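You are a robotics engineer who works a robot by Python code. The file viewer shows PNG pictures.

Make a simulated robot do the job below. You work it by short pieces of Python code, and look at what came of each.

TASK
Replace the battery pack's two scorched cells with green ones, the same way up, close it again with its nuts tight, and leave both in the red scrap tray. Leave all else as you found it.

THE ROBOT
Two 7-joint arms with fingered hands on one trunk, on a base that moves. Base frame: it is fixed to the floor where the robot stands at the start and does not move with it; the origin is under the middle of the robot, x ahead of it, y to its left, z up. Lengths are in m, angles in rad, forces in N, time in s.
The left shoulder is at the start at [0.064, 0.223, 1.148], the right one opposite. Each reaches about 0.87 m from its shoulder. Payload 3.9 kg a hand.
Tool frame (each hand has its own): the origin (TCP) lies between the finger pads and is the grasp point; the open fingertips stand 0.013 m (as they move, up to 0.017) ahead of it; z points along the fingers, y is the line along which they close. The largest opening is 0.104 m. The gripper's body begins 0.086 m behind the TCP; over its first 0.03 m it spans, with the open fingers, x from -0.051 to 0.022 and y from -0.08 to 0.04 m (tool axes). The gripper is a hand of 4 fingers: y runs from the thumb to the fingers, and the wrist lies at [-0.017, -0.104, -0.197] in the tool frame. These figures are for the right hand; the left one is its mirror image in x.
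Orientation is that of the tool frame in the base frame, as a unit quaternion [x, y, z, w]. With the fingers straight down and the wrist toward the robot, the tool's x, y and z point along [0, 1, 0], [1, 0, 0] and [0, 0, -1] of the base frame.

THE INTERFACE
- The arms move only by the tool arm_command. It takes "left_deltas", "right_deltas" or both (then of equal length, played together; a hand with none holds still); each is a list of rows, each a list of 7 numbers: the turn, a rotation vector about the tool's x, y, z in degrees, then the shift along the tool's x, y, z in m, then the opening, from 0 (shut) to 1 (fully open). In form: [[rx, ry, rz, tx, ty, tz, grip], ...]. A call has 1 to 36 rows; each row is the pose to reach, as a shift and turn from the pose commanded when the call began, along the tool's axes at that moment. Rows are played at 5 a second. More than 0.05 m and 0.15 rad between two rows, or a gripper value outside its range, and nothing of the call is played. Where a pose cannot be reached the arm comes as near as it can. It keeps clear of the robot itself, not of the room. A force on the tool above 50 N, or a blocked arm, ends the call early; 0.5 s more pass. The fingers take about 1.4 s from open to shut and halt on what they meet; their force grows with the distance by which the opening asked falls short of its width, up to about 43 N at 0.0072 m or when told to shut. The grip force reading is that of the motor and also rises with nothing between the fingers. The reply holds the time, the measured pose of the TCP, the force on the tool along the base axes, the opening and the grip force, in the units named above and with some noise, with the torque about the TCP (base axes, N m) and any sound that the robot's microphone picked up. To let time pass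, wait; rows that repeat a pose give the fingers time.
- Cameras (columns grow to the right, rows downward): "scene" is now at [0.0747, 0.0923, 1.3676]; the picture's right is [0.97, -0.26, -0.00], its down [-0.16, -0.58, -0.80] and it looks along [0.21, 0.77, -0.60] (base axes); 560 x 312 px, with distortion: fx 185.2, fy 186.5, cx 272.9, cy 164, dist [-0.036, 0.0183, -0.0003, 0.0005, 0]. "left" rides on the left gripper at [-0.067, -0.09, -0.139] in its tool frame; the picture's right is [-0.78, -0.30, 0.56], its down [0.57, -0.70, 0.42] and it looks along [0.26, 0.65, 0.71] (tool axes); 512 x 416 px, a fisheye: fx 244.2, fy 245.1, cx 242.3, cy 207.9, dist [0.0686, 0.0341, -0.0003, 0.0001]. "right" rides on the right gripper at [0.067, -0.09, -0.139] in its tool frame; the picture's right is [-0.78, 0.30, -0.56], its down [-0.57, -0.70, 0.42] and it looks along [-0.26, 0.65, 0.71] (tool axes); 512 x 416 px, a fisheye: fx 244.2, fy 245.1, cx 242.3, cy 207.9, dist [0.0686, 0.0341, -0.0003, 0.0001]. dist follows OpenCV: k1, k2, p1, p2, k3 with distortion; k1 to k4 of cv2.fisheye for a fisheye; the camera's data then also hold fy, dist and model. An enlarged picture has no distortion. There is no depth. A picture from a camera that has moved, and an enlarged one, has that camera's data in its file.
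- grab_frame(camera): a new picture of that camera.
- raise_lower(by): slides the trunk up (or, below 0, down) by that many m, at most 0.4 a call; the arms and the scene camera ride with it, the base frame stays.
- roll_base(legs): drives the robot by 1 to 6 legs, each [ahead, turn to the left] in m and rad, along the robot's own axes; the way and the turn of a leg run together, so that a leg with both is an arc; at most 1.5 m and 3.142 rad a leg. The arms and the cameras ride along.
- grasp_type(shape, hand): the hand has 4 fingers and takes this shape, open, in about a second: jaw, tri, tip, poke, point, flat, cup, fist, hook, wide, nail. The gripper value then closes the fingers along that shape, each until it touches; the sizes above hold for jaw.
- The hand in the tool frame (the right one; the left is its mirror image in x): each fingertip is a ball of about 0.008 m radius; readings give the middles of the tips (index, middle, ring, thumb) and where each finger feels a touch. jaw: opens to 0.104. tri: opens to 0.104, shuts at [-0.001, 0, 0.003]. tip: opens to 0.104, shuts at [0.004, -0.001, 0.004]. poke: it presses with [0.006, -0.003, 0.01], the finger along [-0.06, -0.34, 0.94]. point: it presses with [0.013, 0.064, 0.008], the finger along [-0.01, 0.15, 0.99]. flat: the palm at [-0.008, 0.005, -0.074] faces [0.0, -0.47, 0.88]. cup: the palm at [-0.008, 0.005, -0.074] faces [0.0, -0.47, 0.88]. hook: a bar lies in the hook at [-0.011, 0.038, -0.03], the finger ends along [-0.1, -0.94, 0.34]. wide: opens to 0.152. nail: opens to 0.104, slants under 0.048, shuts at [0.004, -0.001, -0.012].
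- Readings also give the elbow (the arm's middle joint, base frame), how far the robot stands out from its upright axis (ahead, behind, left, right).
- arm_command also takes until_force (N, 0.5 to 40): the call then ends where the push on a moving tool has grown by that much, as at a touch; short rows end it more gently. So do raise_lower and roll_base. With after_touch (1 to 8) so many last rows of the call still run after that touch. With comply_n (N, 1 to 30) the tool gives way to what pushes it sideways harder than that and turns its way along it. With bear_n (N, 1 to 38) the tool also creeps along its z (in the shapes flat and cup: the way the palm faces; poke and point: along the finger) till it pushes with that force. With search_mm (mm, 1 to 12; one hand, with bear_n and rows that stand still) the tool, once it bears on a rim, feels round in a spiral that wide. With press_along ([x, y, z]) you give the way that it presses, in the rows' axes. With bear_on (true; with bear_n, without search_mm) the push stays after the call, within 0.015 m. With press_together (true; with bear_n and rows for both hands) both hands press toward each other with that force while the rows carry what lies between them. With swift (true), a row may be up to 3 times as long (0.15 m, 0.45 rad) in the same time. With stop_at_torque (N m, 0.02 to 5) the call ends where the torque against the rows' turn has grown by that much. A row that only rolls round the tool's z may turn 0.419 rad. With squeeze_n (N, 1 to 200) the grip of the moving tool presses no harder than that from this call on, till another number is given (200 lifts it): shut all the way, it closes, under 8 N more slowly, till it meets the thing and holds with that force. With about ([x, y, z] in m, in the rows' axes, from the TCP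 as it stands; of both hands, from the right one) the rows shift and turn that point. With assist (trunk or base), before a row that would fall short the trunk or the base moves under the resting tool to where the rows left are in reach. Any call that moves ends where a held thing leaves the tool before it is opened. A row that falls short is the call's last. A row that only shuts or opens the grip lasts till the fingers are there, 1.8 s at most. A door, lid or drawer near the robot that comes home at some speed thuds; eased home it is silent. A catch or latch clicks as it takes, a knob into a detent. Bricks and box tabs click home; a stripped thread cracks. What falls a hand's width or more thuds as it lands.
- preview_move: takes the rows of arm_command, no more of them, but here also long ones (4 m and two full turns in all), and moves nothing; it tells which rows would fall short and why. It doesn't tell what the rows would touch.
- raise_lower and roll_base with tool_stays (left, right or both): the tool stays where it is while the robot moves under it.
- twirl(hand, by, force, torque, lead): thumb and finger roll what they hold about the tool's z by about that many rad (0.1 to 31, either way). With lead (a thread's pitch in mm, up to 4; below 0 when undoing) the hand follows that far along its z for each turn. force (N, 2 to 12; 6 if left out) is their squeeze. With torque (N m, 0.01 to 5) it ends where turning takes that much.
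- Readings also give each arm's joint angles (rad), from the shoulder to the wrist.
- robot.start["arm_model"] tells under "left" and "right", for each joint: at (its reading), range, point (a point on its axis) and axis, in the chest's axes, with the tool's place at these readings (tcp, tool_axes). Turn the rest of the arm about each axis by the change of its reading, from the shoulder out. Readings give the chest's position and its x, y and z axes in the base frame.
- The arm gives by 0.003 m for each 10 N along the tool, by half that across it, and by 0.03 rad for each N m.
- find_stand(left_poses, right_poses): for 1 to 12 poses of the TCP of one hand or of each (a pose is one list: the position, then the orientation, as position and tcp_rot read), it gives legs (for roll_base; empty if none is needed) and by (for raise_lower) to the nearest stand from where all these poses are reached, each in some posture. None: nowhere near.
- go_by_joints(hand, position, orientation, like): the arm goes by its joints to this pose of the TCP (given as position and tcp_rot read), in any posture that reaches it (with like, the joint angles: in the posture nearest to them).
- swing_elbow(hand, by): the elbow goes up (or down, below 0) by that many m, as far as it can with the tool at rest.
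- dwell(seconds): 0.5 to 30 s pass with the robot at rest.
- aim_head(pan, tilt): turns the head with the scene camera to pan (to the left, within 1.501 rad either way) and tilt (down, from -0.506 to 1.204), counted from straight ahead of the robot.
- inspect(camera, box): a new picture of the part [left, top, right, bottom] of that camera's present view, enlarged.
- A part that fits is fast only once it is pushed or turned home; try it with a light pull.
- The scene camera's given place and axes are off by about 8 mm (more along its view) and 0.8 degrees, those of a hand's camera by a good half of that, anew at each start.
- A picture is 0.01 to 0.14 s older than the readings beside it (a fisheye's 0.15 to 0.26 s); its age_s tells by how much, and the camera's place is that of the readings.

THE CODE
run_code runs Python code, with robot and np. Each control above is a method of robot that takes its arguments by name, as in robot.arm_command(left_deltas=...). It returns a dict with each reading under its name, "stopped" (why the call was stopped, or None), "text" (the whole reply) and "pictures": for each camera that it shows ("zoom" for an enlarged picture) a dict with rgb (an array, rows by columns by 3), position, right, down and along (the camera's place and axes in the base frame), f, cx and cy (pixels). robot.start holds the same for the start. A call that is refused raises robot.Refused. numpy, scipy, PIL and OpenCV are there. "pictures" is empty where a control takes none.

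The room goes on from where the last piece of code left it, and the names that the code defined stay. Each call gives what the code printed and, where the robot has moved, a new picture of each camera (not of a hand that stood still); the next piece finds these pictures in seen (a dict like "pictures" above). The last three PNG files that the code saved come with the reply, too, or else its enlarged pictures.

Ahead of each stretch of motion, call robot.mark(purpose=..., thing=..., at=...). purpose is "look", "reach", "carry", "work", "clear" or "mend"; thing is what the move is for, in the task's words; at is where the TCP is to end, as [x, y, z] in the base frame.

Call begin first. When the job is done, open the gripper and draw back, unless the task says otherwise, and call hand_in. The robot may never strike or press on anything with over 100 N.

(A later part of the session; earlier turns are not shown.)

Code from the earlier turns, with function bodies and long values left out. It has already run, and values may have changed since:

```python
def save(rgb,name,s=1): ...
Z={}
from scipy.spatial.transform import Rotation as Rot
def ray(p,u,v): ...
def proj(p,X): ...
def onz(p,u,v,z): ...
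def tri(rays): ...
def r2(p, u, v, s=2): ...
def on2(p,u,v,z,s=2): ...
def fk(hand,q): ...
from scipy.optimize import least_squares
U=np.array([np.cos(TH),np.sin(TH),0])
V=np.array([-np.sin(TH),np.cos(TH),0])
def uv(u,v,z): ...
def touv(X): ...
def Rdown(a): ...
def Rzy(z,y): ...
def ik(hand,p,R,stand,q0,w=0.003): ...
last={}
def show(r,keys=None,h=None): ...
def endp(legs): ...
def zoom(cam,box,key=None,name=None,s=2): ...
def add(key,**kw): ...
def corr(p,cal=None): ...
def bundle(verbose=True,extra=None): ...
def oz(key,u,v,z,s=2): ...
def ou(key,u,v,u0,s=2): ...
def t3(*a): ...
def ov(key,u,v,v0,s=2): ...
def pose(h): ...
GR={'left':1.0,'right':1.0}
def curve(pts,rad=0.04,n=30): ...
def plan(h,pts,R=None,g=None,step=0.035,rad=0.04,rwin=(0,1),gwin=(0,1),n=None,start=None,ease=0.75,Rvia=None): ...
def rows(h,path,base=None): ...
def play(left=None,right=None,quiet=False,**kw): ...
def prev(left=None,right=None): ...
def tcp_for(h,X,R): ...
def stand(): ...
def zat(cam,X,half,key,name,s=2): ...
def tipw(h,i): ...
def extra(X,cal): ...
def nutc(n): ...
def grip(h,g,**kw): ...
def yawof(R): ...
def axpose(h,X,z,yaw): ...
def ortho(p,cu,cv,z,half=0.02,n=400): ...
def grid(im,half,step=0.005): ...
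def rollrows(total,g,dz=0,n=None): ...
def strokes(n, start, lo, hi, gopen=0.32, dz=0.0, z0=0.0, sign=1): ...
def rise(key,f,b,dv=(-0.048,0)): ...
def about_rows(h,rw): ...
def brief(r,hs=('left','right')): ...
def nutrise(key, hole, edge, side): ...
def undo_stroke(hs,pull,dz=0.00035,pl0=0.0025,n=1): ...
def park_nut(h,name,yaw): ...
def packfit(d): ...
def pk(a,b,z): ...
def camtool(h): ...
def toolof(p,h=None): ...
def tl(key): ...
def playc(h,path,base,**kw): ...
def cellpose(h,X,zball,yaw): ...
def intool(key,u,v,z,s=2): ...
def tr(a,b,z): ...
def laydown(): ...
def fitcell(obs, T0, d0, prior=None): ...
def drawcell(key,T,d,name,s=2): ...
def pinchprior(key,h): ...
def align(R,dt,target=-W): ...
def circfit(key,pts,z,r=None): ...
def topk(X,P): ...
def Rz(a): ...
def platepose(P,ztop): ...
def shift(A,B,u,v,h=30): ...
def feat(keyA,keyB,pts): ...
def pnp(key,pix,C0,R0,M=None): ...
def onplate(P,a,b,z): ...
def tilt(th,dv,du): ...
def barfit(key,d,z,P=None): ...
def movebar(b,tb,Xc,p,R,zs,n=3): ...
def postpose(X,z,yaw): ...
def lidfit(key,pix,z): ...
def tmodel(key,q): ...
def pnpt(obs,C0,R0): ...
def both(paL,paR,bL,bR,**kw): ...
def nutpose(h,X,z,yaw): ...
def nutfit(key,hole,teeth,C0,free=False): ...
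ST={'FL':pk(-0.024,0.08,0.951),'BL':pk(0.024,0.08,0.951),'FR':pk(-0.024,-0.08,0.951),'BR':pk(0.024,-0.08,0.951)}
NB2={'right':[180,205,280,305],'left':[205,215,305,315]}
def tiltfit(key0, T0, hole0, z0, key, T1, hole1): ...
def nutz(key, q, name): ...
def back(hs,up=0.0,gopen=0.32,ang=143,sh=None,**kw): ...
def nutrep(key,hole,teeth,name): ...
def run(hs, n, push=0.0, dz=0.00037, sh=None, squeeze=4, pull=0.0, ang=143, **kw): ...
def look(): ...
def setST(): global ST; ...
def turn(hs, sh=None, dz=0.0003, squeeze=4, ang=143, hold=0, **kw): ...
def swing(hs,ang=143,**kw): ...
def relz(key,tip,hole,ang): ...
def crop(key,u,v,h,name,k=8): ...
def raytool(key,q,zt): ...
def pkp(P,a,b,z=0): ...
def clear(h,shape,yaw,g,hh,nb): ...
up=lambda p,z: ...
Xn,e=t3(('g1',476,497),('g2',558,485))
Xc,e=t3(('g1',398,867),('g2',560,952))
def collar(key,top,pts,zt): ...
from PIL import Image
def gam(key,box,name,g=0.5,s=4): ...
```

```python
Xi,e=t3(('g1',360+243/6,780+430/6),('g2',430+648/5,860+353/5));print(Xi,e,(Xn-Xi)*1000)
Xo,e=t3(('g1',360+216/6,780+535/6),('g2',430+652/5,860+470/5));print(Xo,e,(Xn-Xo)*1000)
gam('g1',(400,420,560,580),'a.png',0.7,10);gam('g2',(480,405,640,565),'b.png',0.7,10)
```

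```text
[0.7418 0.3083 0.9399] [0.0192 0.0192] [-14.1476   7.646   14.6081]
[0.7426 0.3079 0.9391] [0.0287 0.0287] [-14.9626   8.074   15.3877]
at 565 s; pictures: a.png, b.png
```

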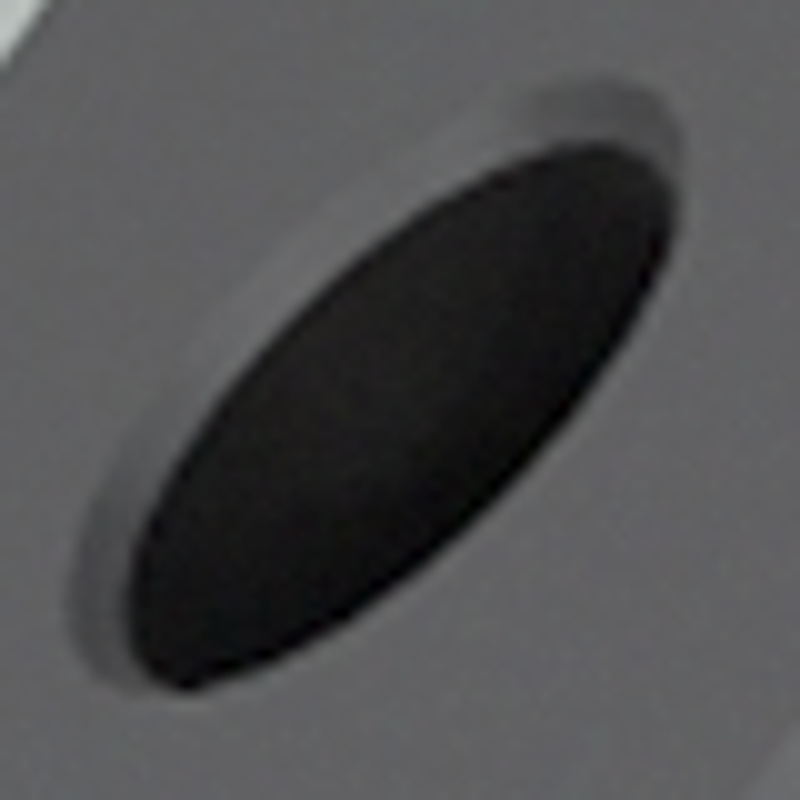

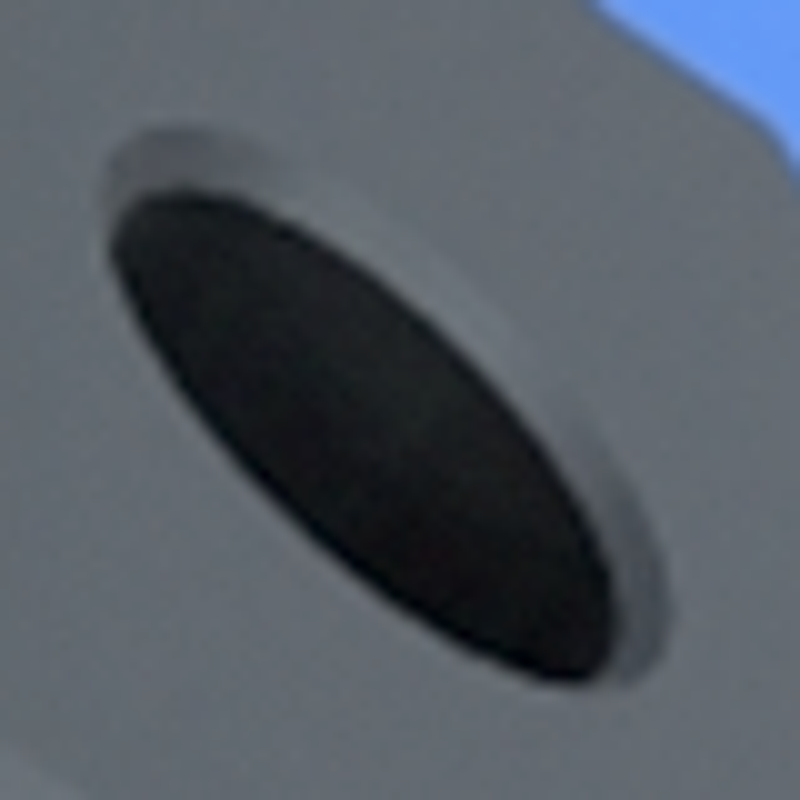

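```python
bL=toolof(Z['t1']);bR=toolof(Z['t2'])
pL,RL=nutpose('left',uv(0.7975,0.4028,0),0.8748,-90);pR,RR=nutpose('right',uv(0.7998,0.2182,0),0.8748,90)
paL=plan('left',[pL],RL,0.34,n=4,start=(bL[0],bL[1],0.36));paR=plan('right',[pR],RR,0.34,n=4,start=(bR[0],bR[1],0.36))
robot.mark(purpose='reach',thing='the last two nuts',at=[float(x) for x in pR])
r=both(paL,paR,bL,bR,until_force=4)
if not r['stopped']:
    r=robot.arm_command(left_deltas=[[0,0,0,0,0,0,0]],right_deltas=[[0,0,0,0,0,0,0]],squeeze_n=4);GR['left']=GR['right']=0;brief(r)
zoom('right',NB2['right'],'t2','a.png');print(tl('t2'))
zoom('left',NB2['left'],'t1','b.png');print(tl('t1'))
zat('right',ST['FL'],20,'g6','c.png');zat('right',ST['BR'],30,'g7',None);zat('left',ST['BR'],30,'g8',None)
```

```text
566.7 left axis [0.7973 0.4043 0.8735] yaw -90.3 F [0.1, 0.5, 0.5]  T [0.0, 0.01, -0.01] w 0.0361 gf 0.0 tips [-0.0098, 0.0252, 0.0041] [-0.0001, -0.027, 0.0031]
566.7 right axis [0.7997 0.2171 0.8749] yaw 90.0 F [0.5, 0.0, -0.4]  T [0.05, 0.01, 0.02] w 0.035 gf 0.0 tips [0.0092, 0.0263, 0.0043] [-0.0002, -0.027, 0.003]
568.2 left axis [0.7976 0.4038 0.8745] yaw -90.3 F [0.0, 0.1, -0.1] [0.22, 0.01, 0.29] T [0.02, -0.01, 0.0] w 0.0164 gf 3.8 tips [-0.0077, 0.0129, 0.0039] [-0.0002, -0.0198, 0.0032]
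568.2 right axis [0.7995 0.2169 0.8753] yaw 90.0 F [-0.1, 0.8, 0.0] [0.09, 0.18, 0.42] T [-0.01, 0.01, 0.02] w 0.0173 gf 3.1 tips [0.0082, 0.0176, 0.0045] [-0.0003, -0.0176, 0.0037]
(array([0.7977, 0.2183, 0.8751]), np.float64(89.9759469690466), array([-0.0022, -0.0079, -1.    ]))
(array([0.7964, 0.4038, 0.8758]), np.float64(-90.24431658116434), array([ 0.0006, -0.0007, -1.    ]))
at 568 s; pictures: scene, right, left, a.png, b.png, c.png
```

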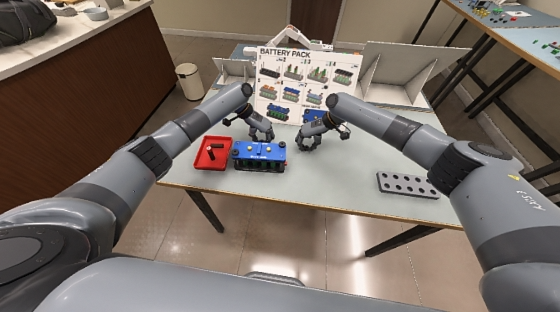

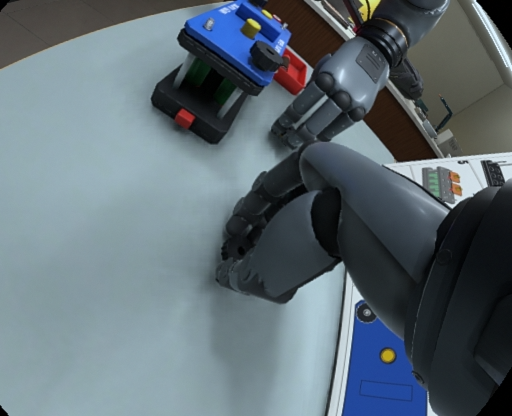

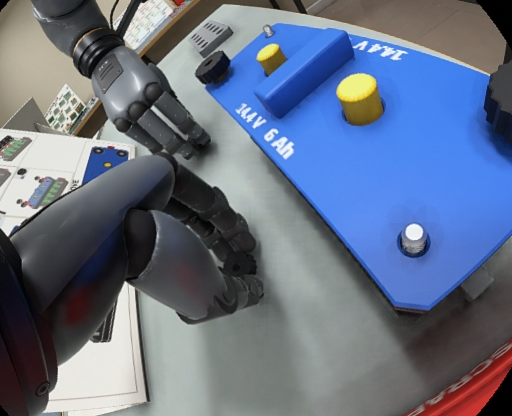

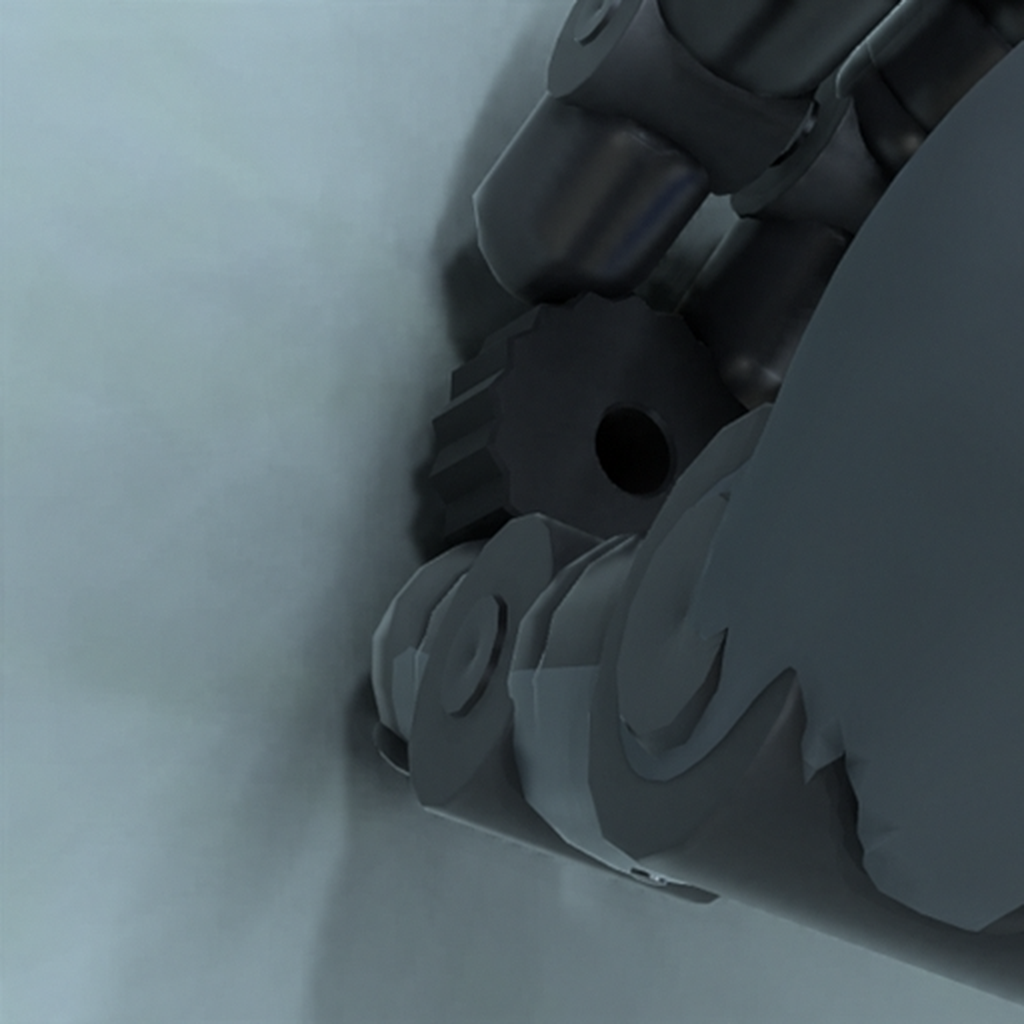

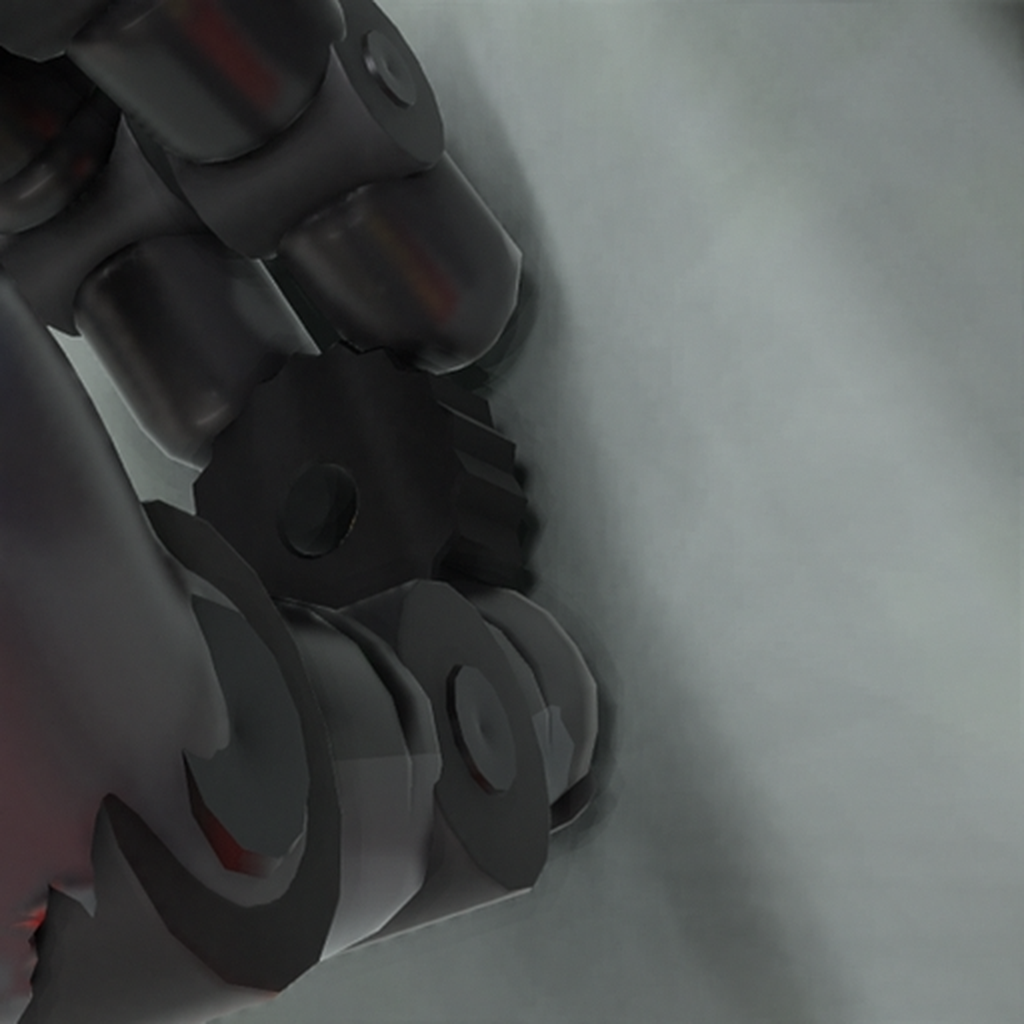

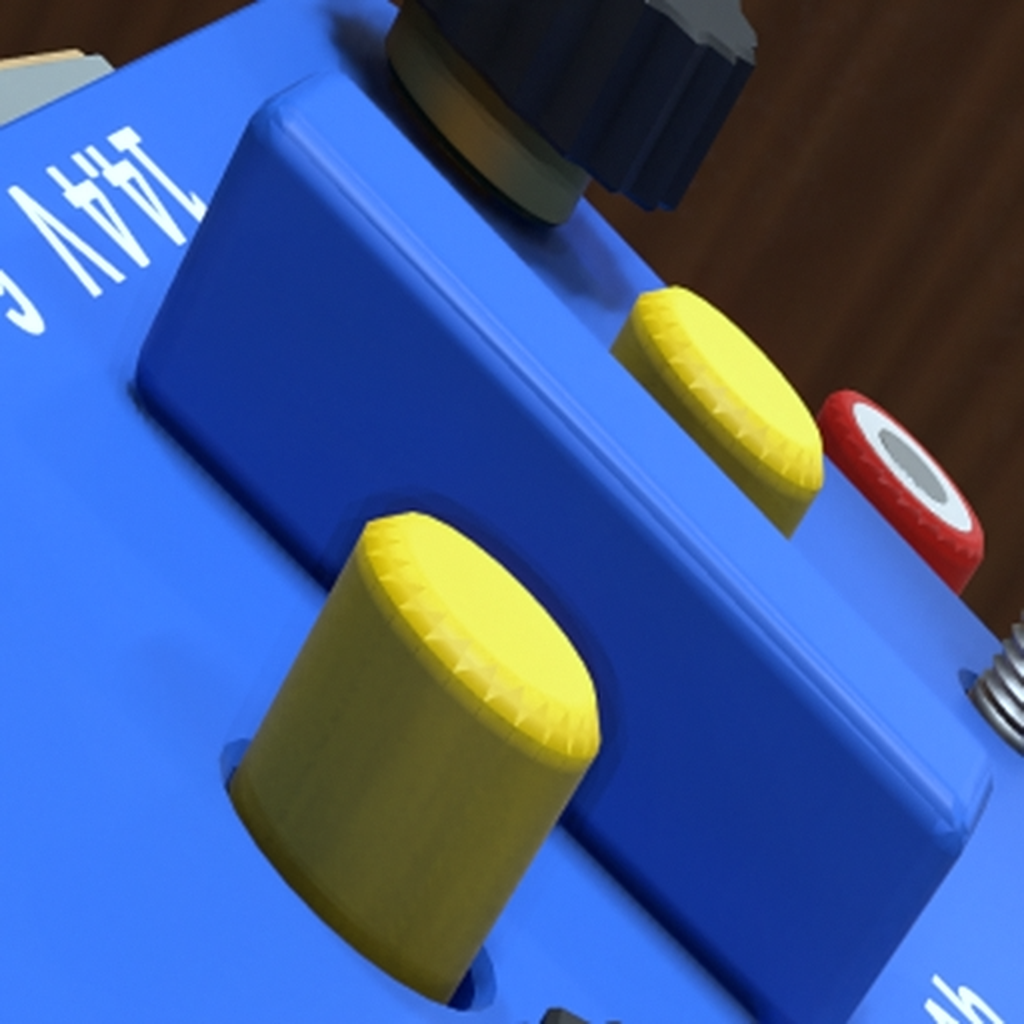

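```python
print(raytool('t2',(635,450),0.0015),raytool('t1',(320,510),0.0015))
zoom('right',[252,0,288,30],'g6',None)
gam('g6',(0,0,1024,700),'c.png',0.55,2);gam('g7',(150,250,850,950),'a.png',0.55,3);gam('g8',(200,250,900,950),'b.png',0.55,3)
```

```text
[-0.0026  0.0002  0.0015] [ 0.0058 -0.0016  0.0015]
at 568 s; pictures: c.png, a.png, b.png
```

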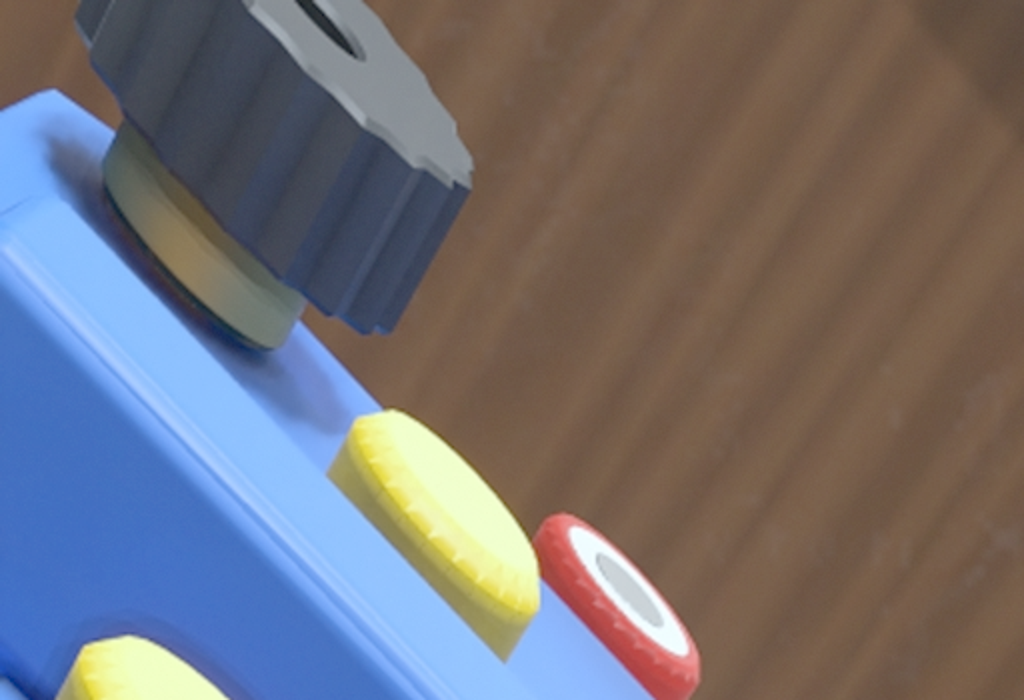

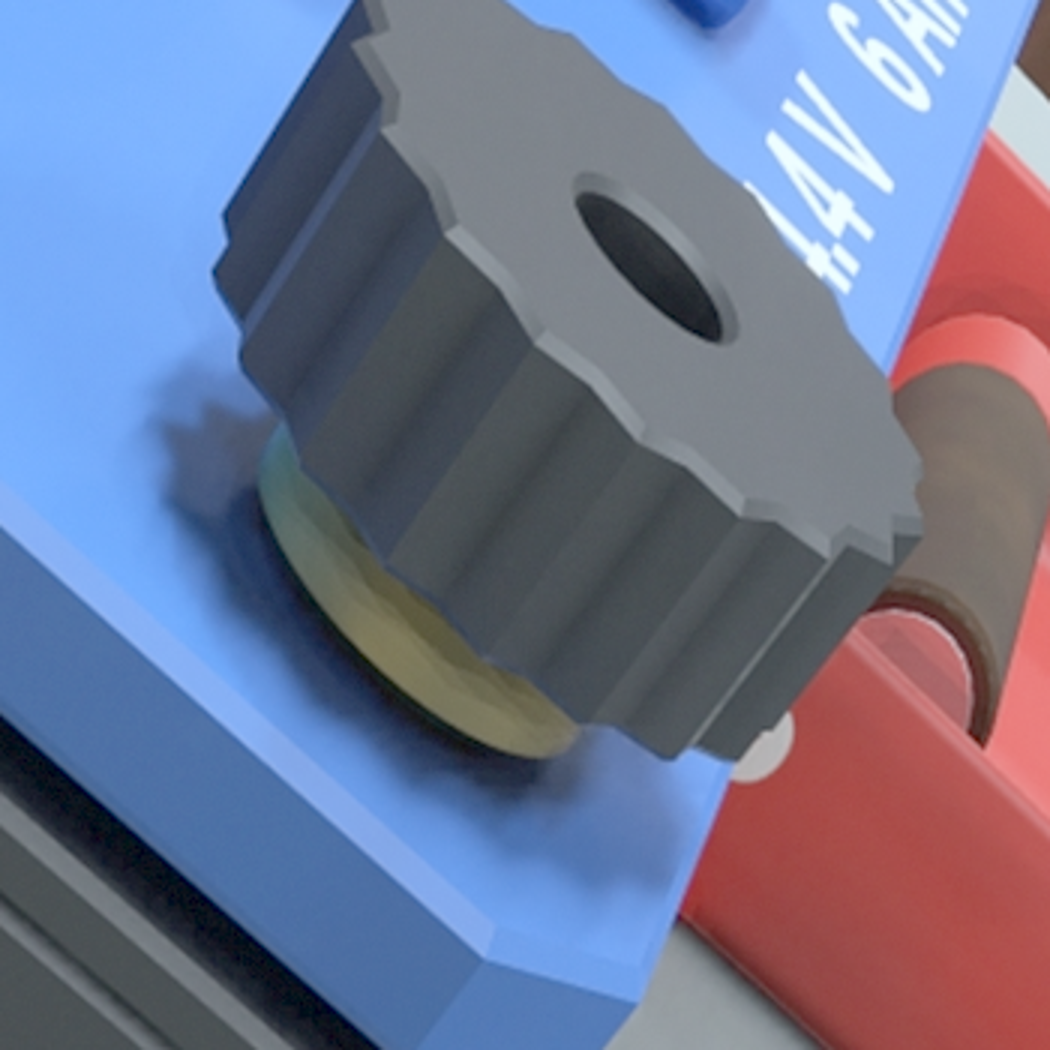

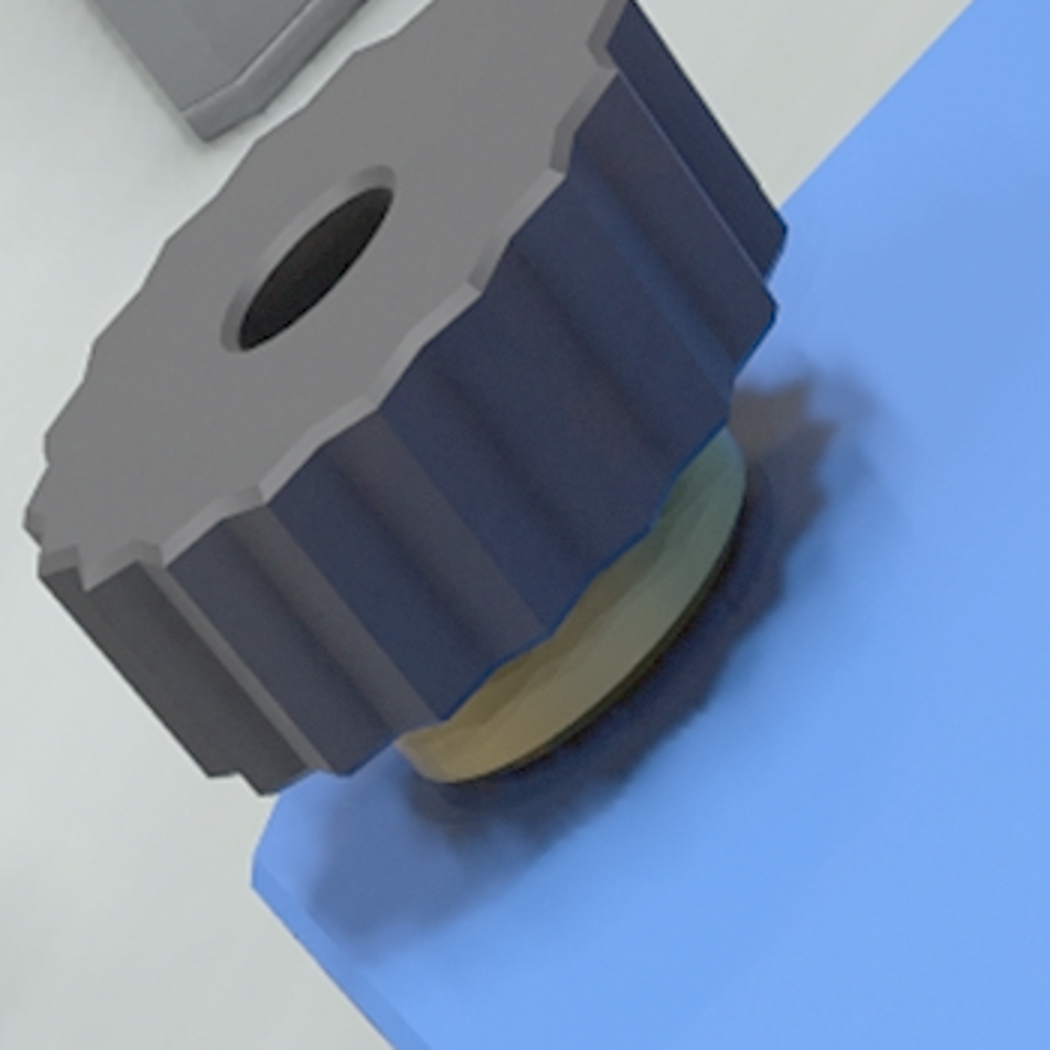

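```python
d={'BL':oz('u4',173,209,0.951),'FR':oz('u4',975,449,0.951),'FL':oz('u4',121,374,0.9575),'BR':oz('u4',986,233,0.9575)};print(d,packfit(d))
PK=packfit(d)[0];setST()
print(last['left_fingertips'],last['right_fingertips'])
OFF={'left':np.array([0.004,-0.0026,0]),'right':np.array([-0.0019,-0.0004,0])}
def npose(h,X,z,yaw,off): R=Rdown(yaw);return np.array([X[0],X[1],z])-R@np.r_[off[:2],0],R
bL=toolof(Z['t1']);bR=toolof(Z['t2'])
pL,RL=npose('left',ST['BL'],0.984,-21,OFF['left']);pR,RR=npose('right',ST['FR'],0.984,162,OFF['right'])
paL=plan('left',[up(bL[0],0.997),up(pL,0.997),pL],RL,0,rad=0.02,rwin=(0.1,0.95),n=15,start=(bL[0],bL[1],0))
paR=plan('right',[up(bR[0],0.997),up(pR,0.997),pR],RR,0,rad=0.02,rwin=(0.1,0.95),n=15,start=(bR[0],bR[1],0))
def steps(pa,b):
    pr=[b]+pa;return max(np.linalg.norm(x[0]-y[0]) for x,y in zip(pr,pa)),max(Rot.from_matrix(x[1].T@y[1]).magnitude() for x,y in zip(pr,pa))
print(steps(paL,bL),steps(paR,bR))
for a,b in zip(paL,paR): print(touv(a[0]),round(yawof(a[1])),touv(b[0]),round(yawof(b[1])))
pv=robot.preview_move(left_deltas=rows('left',paL,bL),right_deltas=rows('right',paR,bR));print(pv['text'][:200])
```

```text
{'BL': array([0.7131, 0.4733, 0.951 ]), 'FR': array([0.6797, 0.3102, 0.951 ]), 'FL': array([0.6657, 0.4697, 0.9575]), 'BR': array([0.7278, 0.3145, 0.9575])} (array([0.6966, 0.3919, 5.1204]), np.float64(0.42488664807049936))
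[[-0.0077, 0.0129, 0.0039], [0.0116, 0.0166, 0.004], [0.0301, -0.0075, -0.0591], [-0.0002, -0.0198, 0.0032]] [[0.0082, 0.0176, 0.0045], [-0.0107, 0.0173, 0.0049], [-0.0296, -0.0069, -0.0578], [-0.0003, -0.0176, 0.0037]]
(np.float64(0.02045178835274419), 0.1301749187179556) (np.float64(0.024675867408977172), 0.13540405439067127)
[0.7964 0.4038 0.8817] -90 [0.7977 0.2183 0.8823] 90
[0.7964 0.4038 0.8916] -90 [0.7977 0.2183 0.8941] 90
[0.7964 0.4038 0.9048] -88 [0.7977 0.2183 0.9099] 92
[0.7964 0.4038 0.9207] -82 [0.7977 0.2183 0.929 ] 98
[0.7964 0.4038 0.9388] -76 [0.7977 0.2183 0.9506] 105
[0.7964 0.4038 0.9583] -69 [0.7977 0.2183 0.974 ] 112
[0.7963 0.4038 0.9788] -61 [0.7902 0.224  0.995 ] 120
[0.7883 0.4102 0.9954] -54 [0.7706 0.2388 0.997 ] 128
[0.7725 0.4228 0.997 ] -47 [0.7511 0.2536 0.997 ] 135
[0.7572 0.435  0.997 ] -40 [0.7324 0.2678 0.997 ] 143
[0.7431 0.4462 0.997 ] -33 [0.7152 0.2808 0.997 ] 149
[0.7306 0.4561 0.997 ] -27 [0.7    0.2924 0.997 ] 155
[0.7204 0.4643 0.9957] -23 [0.6874 0.3019 0.9964] 160
[0.7145 0.4689 0.9899] -21 [0.6794 0.308  0.991 ] 162
[0.7143 0.4691 0.984 ] -21 [0.6788 0.3084 0.984 ] 162
every row is in reach
left fingertips at the last pose, as now bent (base frame): [[0.635, 0.575, 0.979], [0.642, 0.593, 0.979], [0.623, 0.616, 1.042], [0.604, 0.589, 0.98]]
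right fingertips at the la
at 568 s; pictures: scene
```

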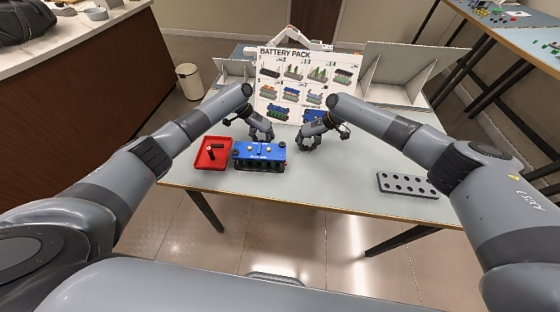

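```python
OFF={'left':np.array([0.0052,-0.0014,0]),'right':np.array([-0.0015,0.0005,0])}
pL,RL=npose('left',ST['BL'],0.984,-21,OFF['left']);pR,RR=npose('right',ST['FR'],0.984,162,OFF['right'])
paL=plan('left',[up(bL[0],0.997),up(pL,0.997),pL],RL,0,rad=0.02,rwin=(0.1,0.95),n=15,start=(bL[0],bL[1],0))
paR=plan('right',[up(bR[0],0.997),up(pR,0.997),pR],RR,0,rad=0.02,rwin=(0.1,0.95),n=15,start=(bR[0],bR[1],0))
robot.mark(purpose='carry',thing='nuts BL and FR',at=[float(x) for x in pR])
r=both(paL,paR,bL,bR)
zoom('right',[170,205,280,315],'t2','a.png');print(tl('t2'))
zoom('left',[205,215,315,325],'t1','b.png');print(tl('t1'))
zat('scene',pk(0,0.0,0.965),30,'t4','c.png')
```

```text
571.7 left axis [0.7162 0.4695 0.9812] yaw -20.9 F [-0.2, -0.2, 0.7]  T [0.01, 0.01, 0.02] w 0.0156 gf 4.1 tips [-0.0077, 0.0129, 0.0039] [-0.0002, -0.0198, 0.0032]
571.7 right axis [0.6806 0.3108 0.9844] yaw 161.8 F [-0.4, -0.4, -0.8]  T [0.0, 0.02, 0.01] w 0.0182 gf 3.7 tips [0.0082, 0.0176, 0.0045] [-0.0003, -0.0176, 0.0037]
(array([0.6798, 0.3075, 0.9829]), np.float64(161.78526479644935), array([-0.0062,  0.0034, -1.    ]))
(array([0.7142, 0.4693, 0.9825]), np.float64(-20.805243851142738), array([ 0.0032,  0.0023, -1.    ]))
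at 572 s; pictures: scene, right, left, a.png, b.png, c.png
```

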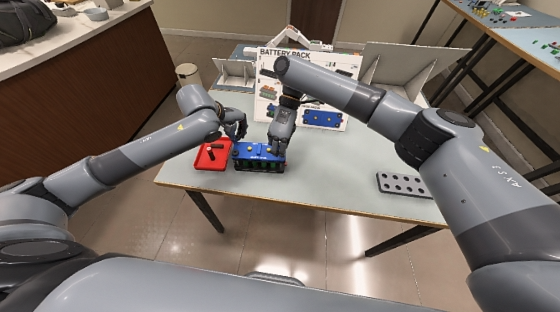

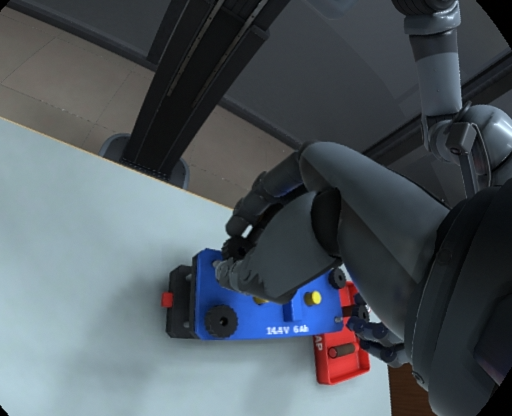

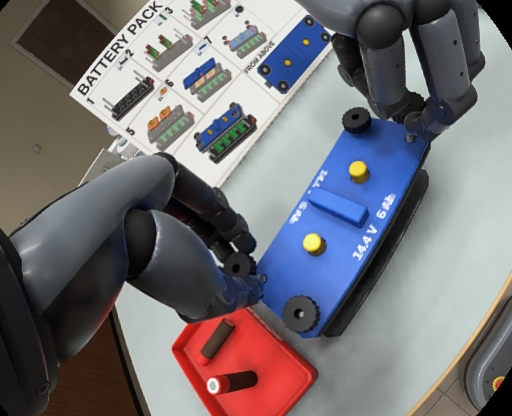

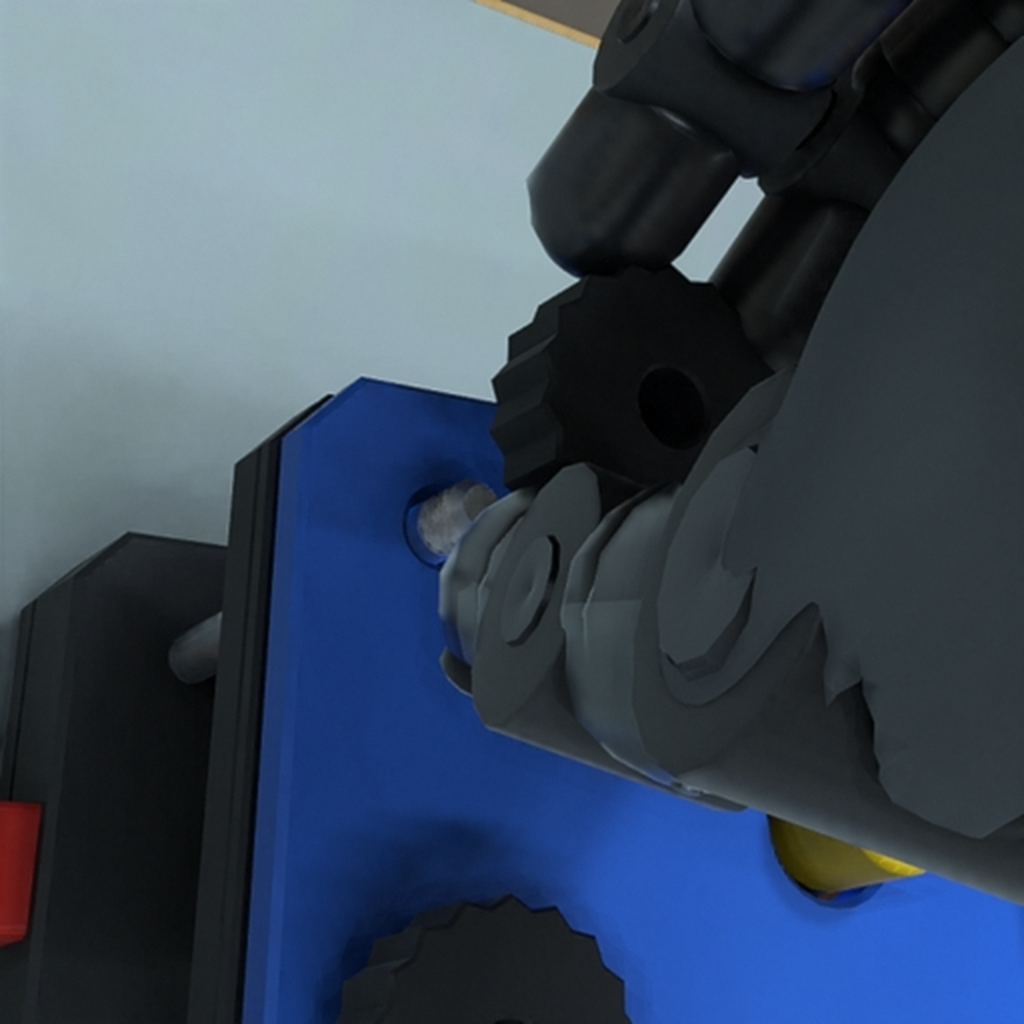

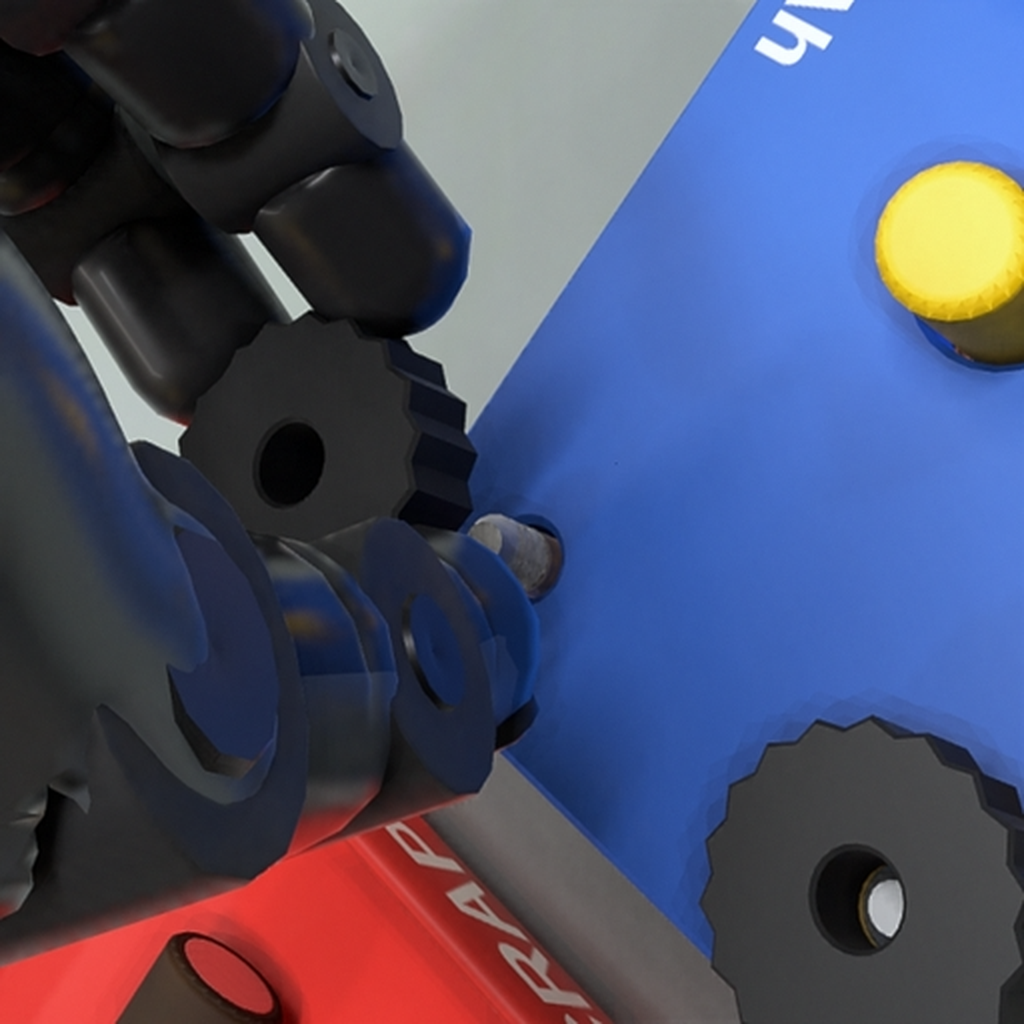

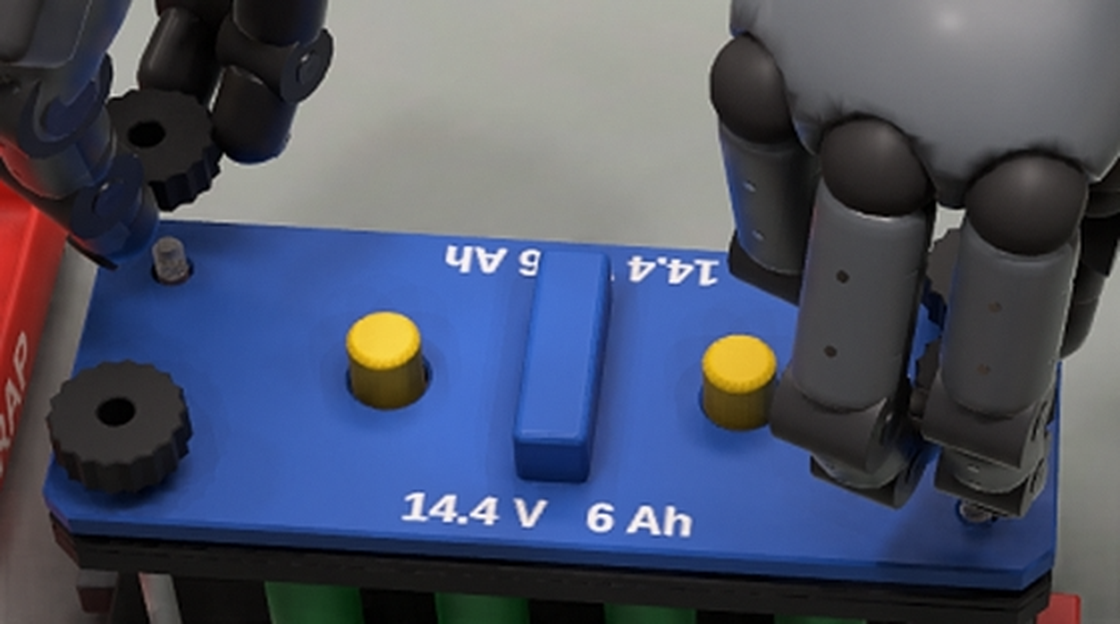

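```python
sR=oz('t2',481,501,0.951);nR=oz('t2',674,406,0.9829-0.0015);print('right',sR,nR,(sR-nR)*1000)
sL=oz('t1',485,538,0.951);nL=oz('t1',288,463,0.9825-0.0015);print('left',sL,nL,(sL-nL)*1000)
print('left nut, own cam + scene',t3(('t1',288,463),('t4',146,132)),'stud',t3(('t1',485,538),('t4',168,244)))
zat('left',ST['FR']+[0,0,0.015],30,'x1','a.png');zat('right',ST['BL']+[0,0,0.015],25,'x2','b.png')
```

```text
right [0.681  0.3089 0.951 ] [0.6806 0.3102 0.9814] [  0.3401  -1.2459 -30.4   ]
left [0.7142 0.4751 0.951 ] [0.7145 0.4759 0.981 ] [ -0.2519  -0.8159 -30.    ]
left nut, own cam + scene (array([0.7236, 0.4787, 0.9697]), array([0.6478, 0.6478])) stud (array([0.7194, 0.4766, 0.9431]), array([0.3167, 0.3167]))
at 572 s; pictures: a.png, b.png
```

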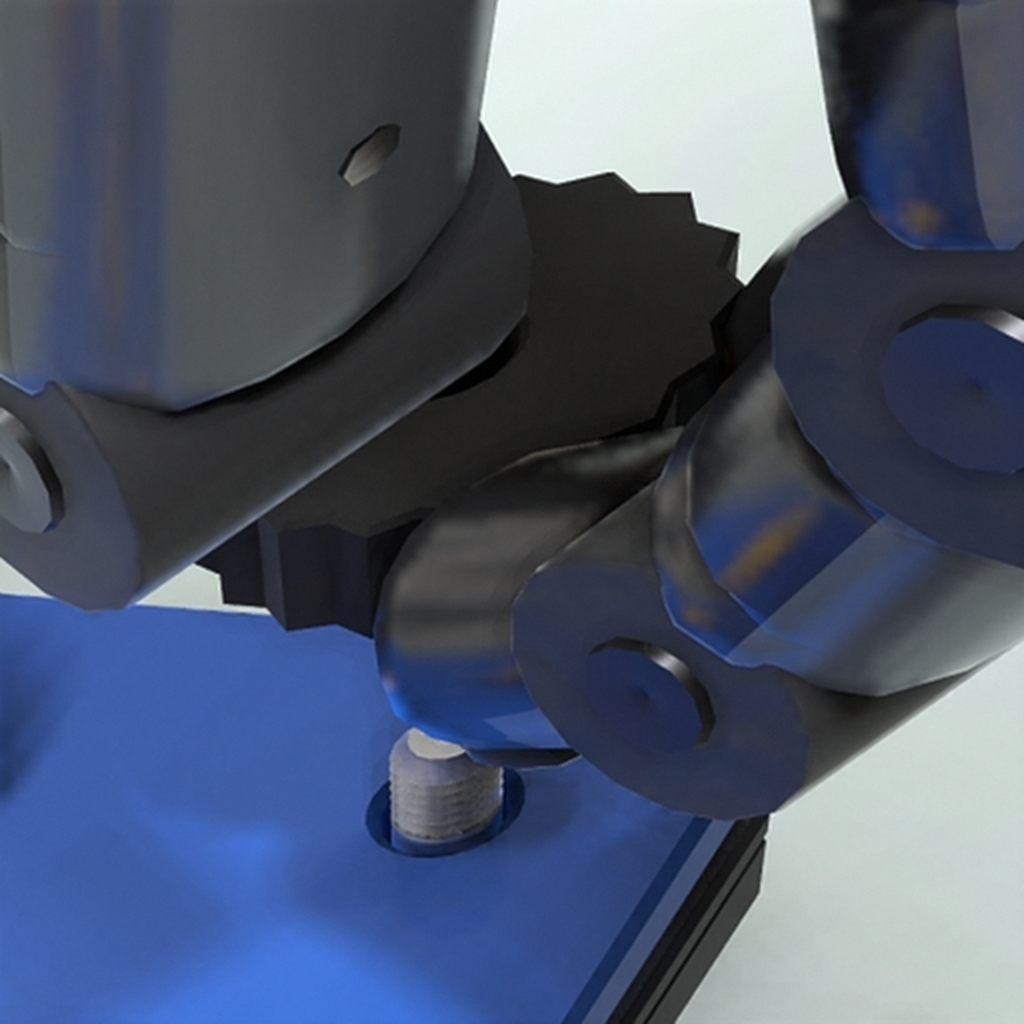

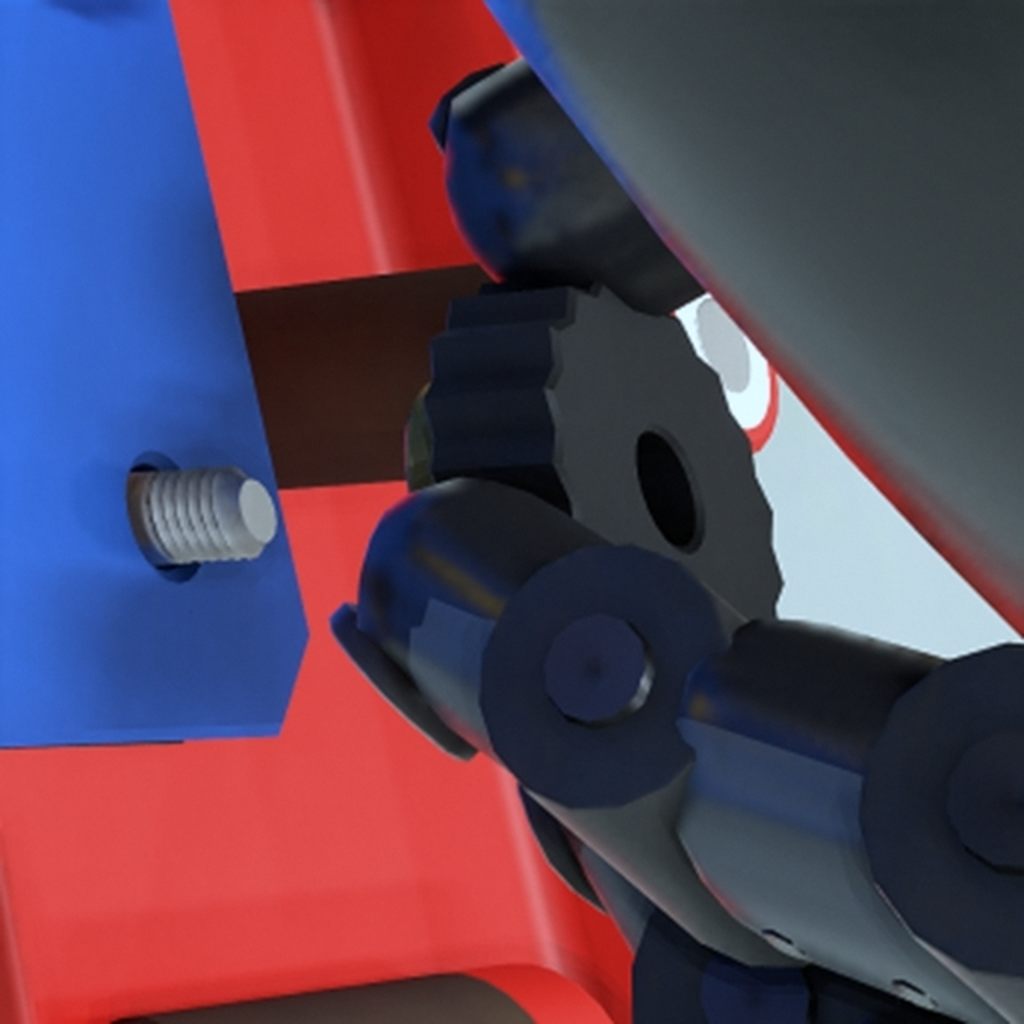

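```python
a=t3(('t1',288,463),('x2',671,488));b=t3(('t1',485,538),('x2',257,510));print('left nut',a,'stud',b,(b[0]-a[0])*1000)
a2=t3(('t2',674,406),('x1',449,352));b2=t3(('t2',481,501),('x1',447,739));print('right nut',a2,'stud',b2,(b2[0]-a2[0])*1000)
print(nutfit('t1',(288,463),[(180,440),(238,350),(270,322),(311,311),(352,320),(387,344),(408,384),(414,431),(414,485),(395,515)],[0.005,0,0],free=True))
gam('t2',(480,230,800,550),'a.png',0.45,6)
```

```text
left nut (array([0.7154, 0.4761, 0.979 ]), array([0.5871, 0.5871])) stud (array([0.715 , 0.4752, 0.949 ]), array([0.4973, 0.4973])) [ -0.3806  -0.8608 -30.0133]
right nut (array([0.6808, 0.3101, 0.9816]), array([0.0676, 0.0676])) stud (array([0.6804, 0.3103, 0.9488]), array([0.3864, 0.3864])) [ -0.3493   0.2006 -32.7856]
(array([ 0.0062, -0.002 ,  0.0016, -0.0426, -0.045 ]), np.float64(0.20550083506950914))
at 572 s; pictures: a.png
```

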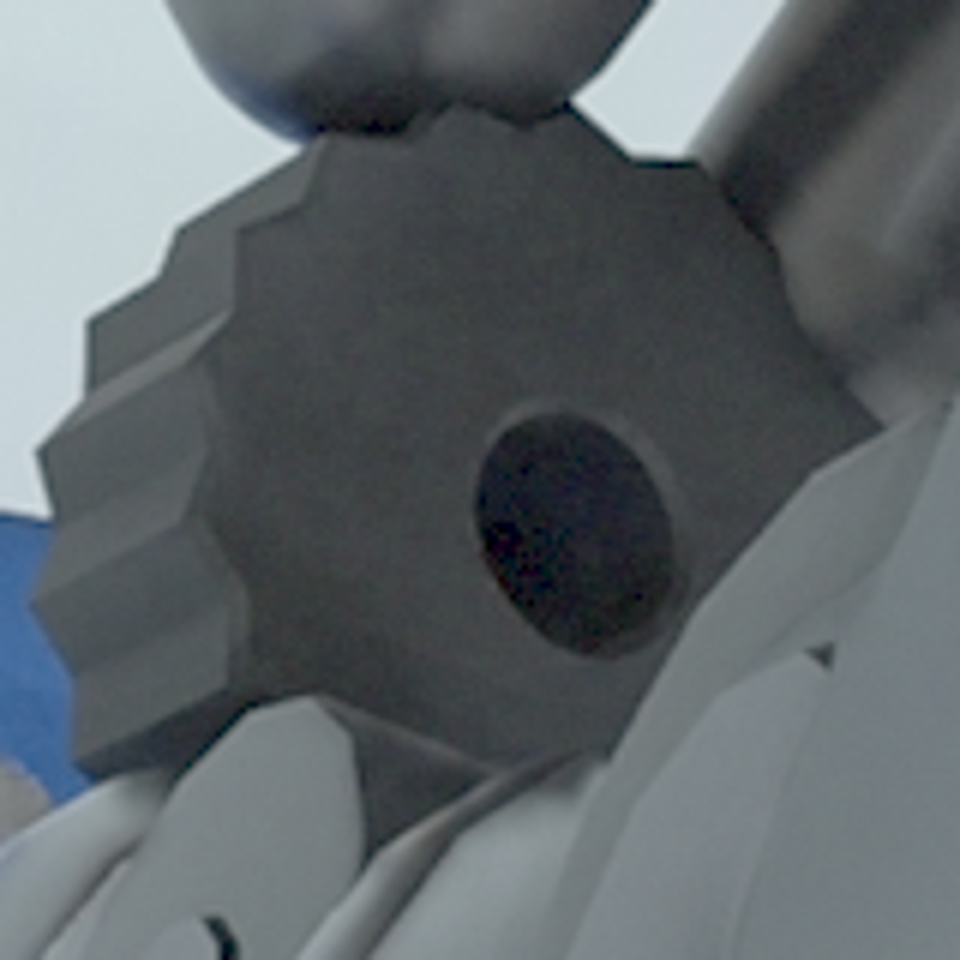

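```python
bL=toolof(Z['t1']);bR=toolof(Z['t2'])
def down(b,sh,dz,n=6):
    p,R=b;return [(p+sh*min(1,i/2)+np.array([0,0,-dz*i/n]),R,0) for i in range(1,n+1)]
paL=down(bL,-0.0004*U-0.0008*V,0.0195);paR=down(bR,-0.0002*U-0.0002*V,0.0215)
robot.mark(purpose='carry',thing='nuts BL and FR onto their studs',at=[float(x) for x in paR[-1][0]])
r=both(paL,paR,bL,bR,until_force=2.5)
look()
```

```text
573.8 left axis [0.7149 0.4695 0.9633] yaw -20.9 F [0.4, 0.2, 0.4]  T [0.04, 0.02, -0.04] w 0.0155 gf 4.0 tips [-0.008, 0.0123, 0.004] [-0.0002, -0.0198, 0.0032]
573.8 right axis [0.6799 0.3105 0.9626] yaw 161.7 F [0.0, -1.1, 0.5]  T [0.02, 0.0, 0.02] w 0.0186 gf 4.1 tips [0.0074, 0.0174, 0.0032] [0.0, -0.0193, 0.0028]
STOPPED stopped in row 6 (right hand): the force on the tool changed by as much as was asked; the commanded pose now lies on the row's line, as far along as the tool got
(array([0.6788, 0.3078, 0.9632]), np.float64(161.74919108194104), array([-0.0066,  0.0036, -1.    ]))
(array([0.7127, 0.4686, 0.9641]), np.float64(-20.8063118129895), array([ 0.002 ,  0.0028, -1.    ]))
at 574 s; pictures: scene, right, left, a.png, b.png, c.png
```

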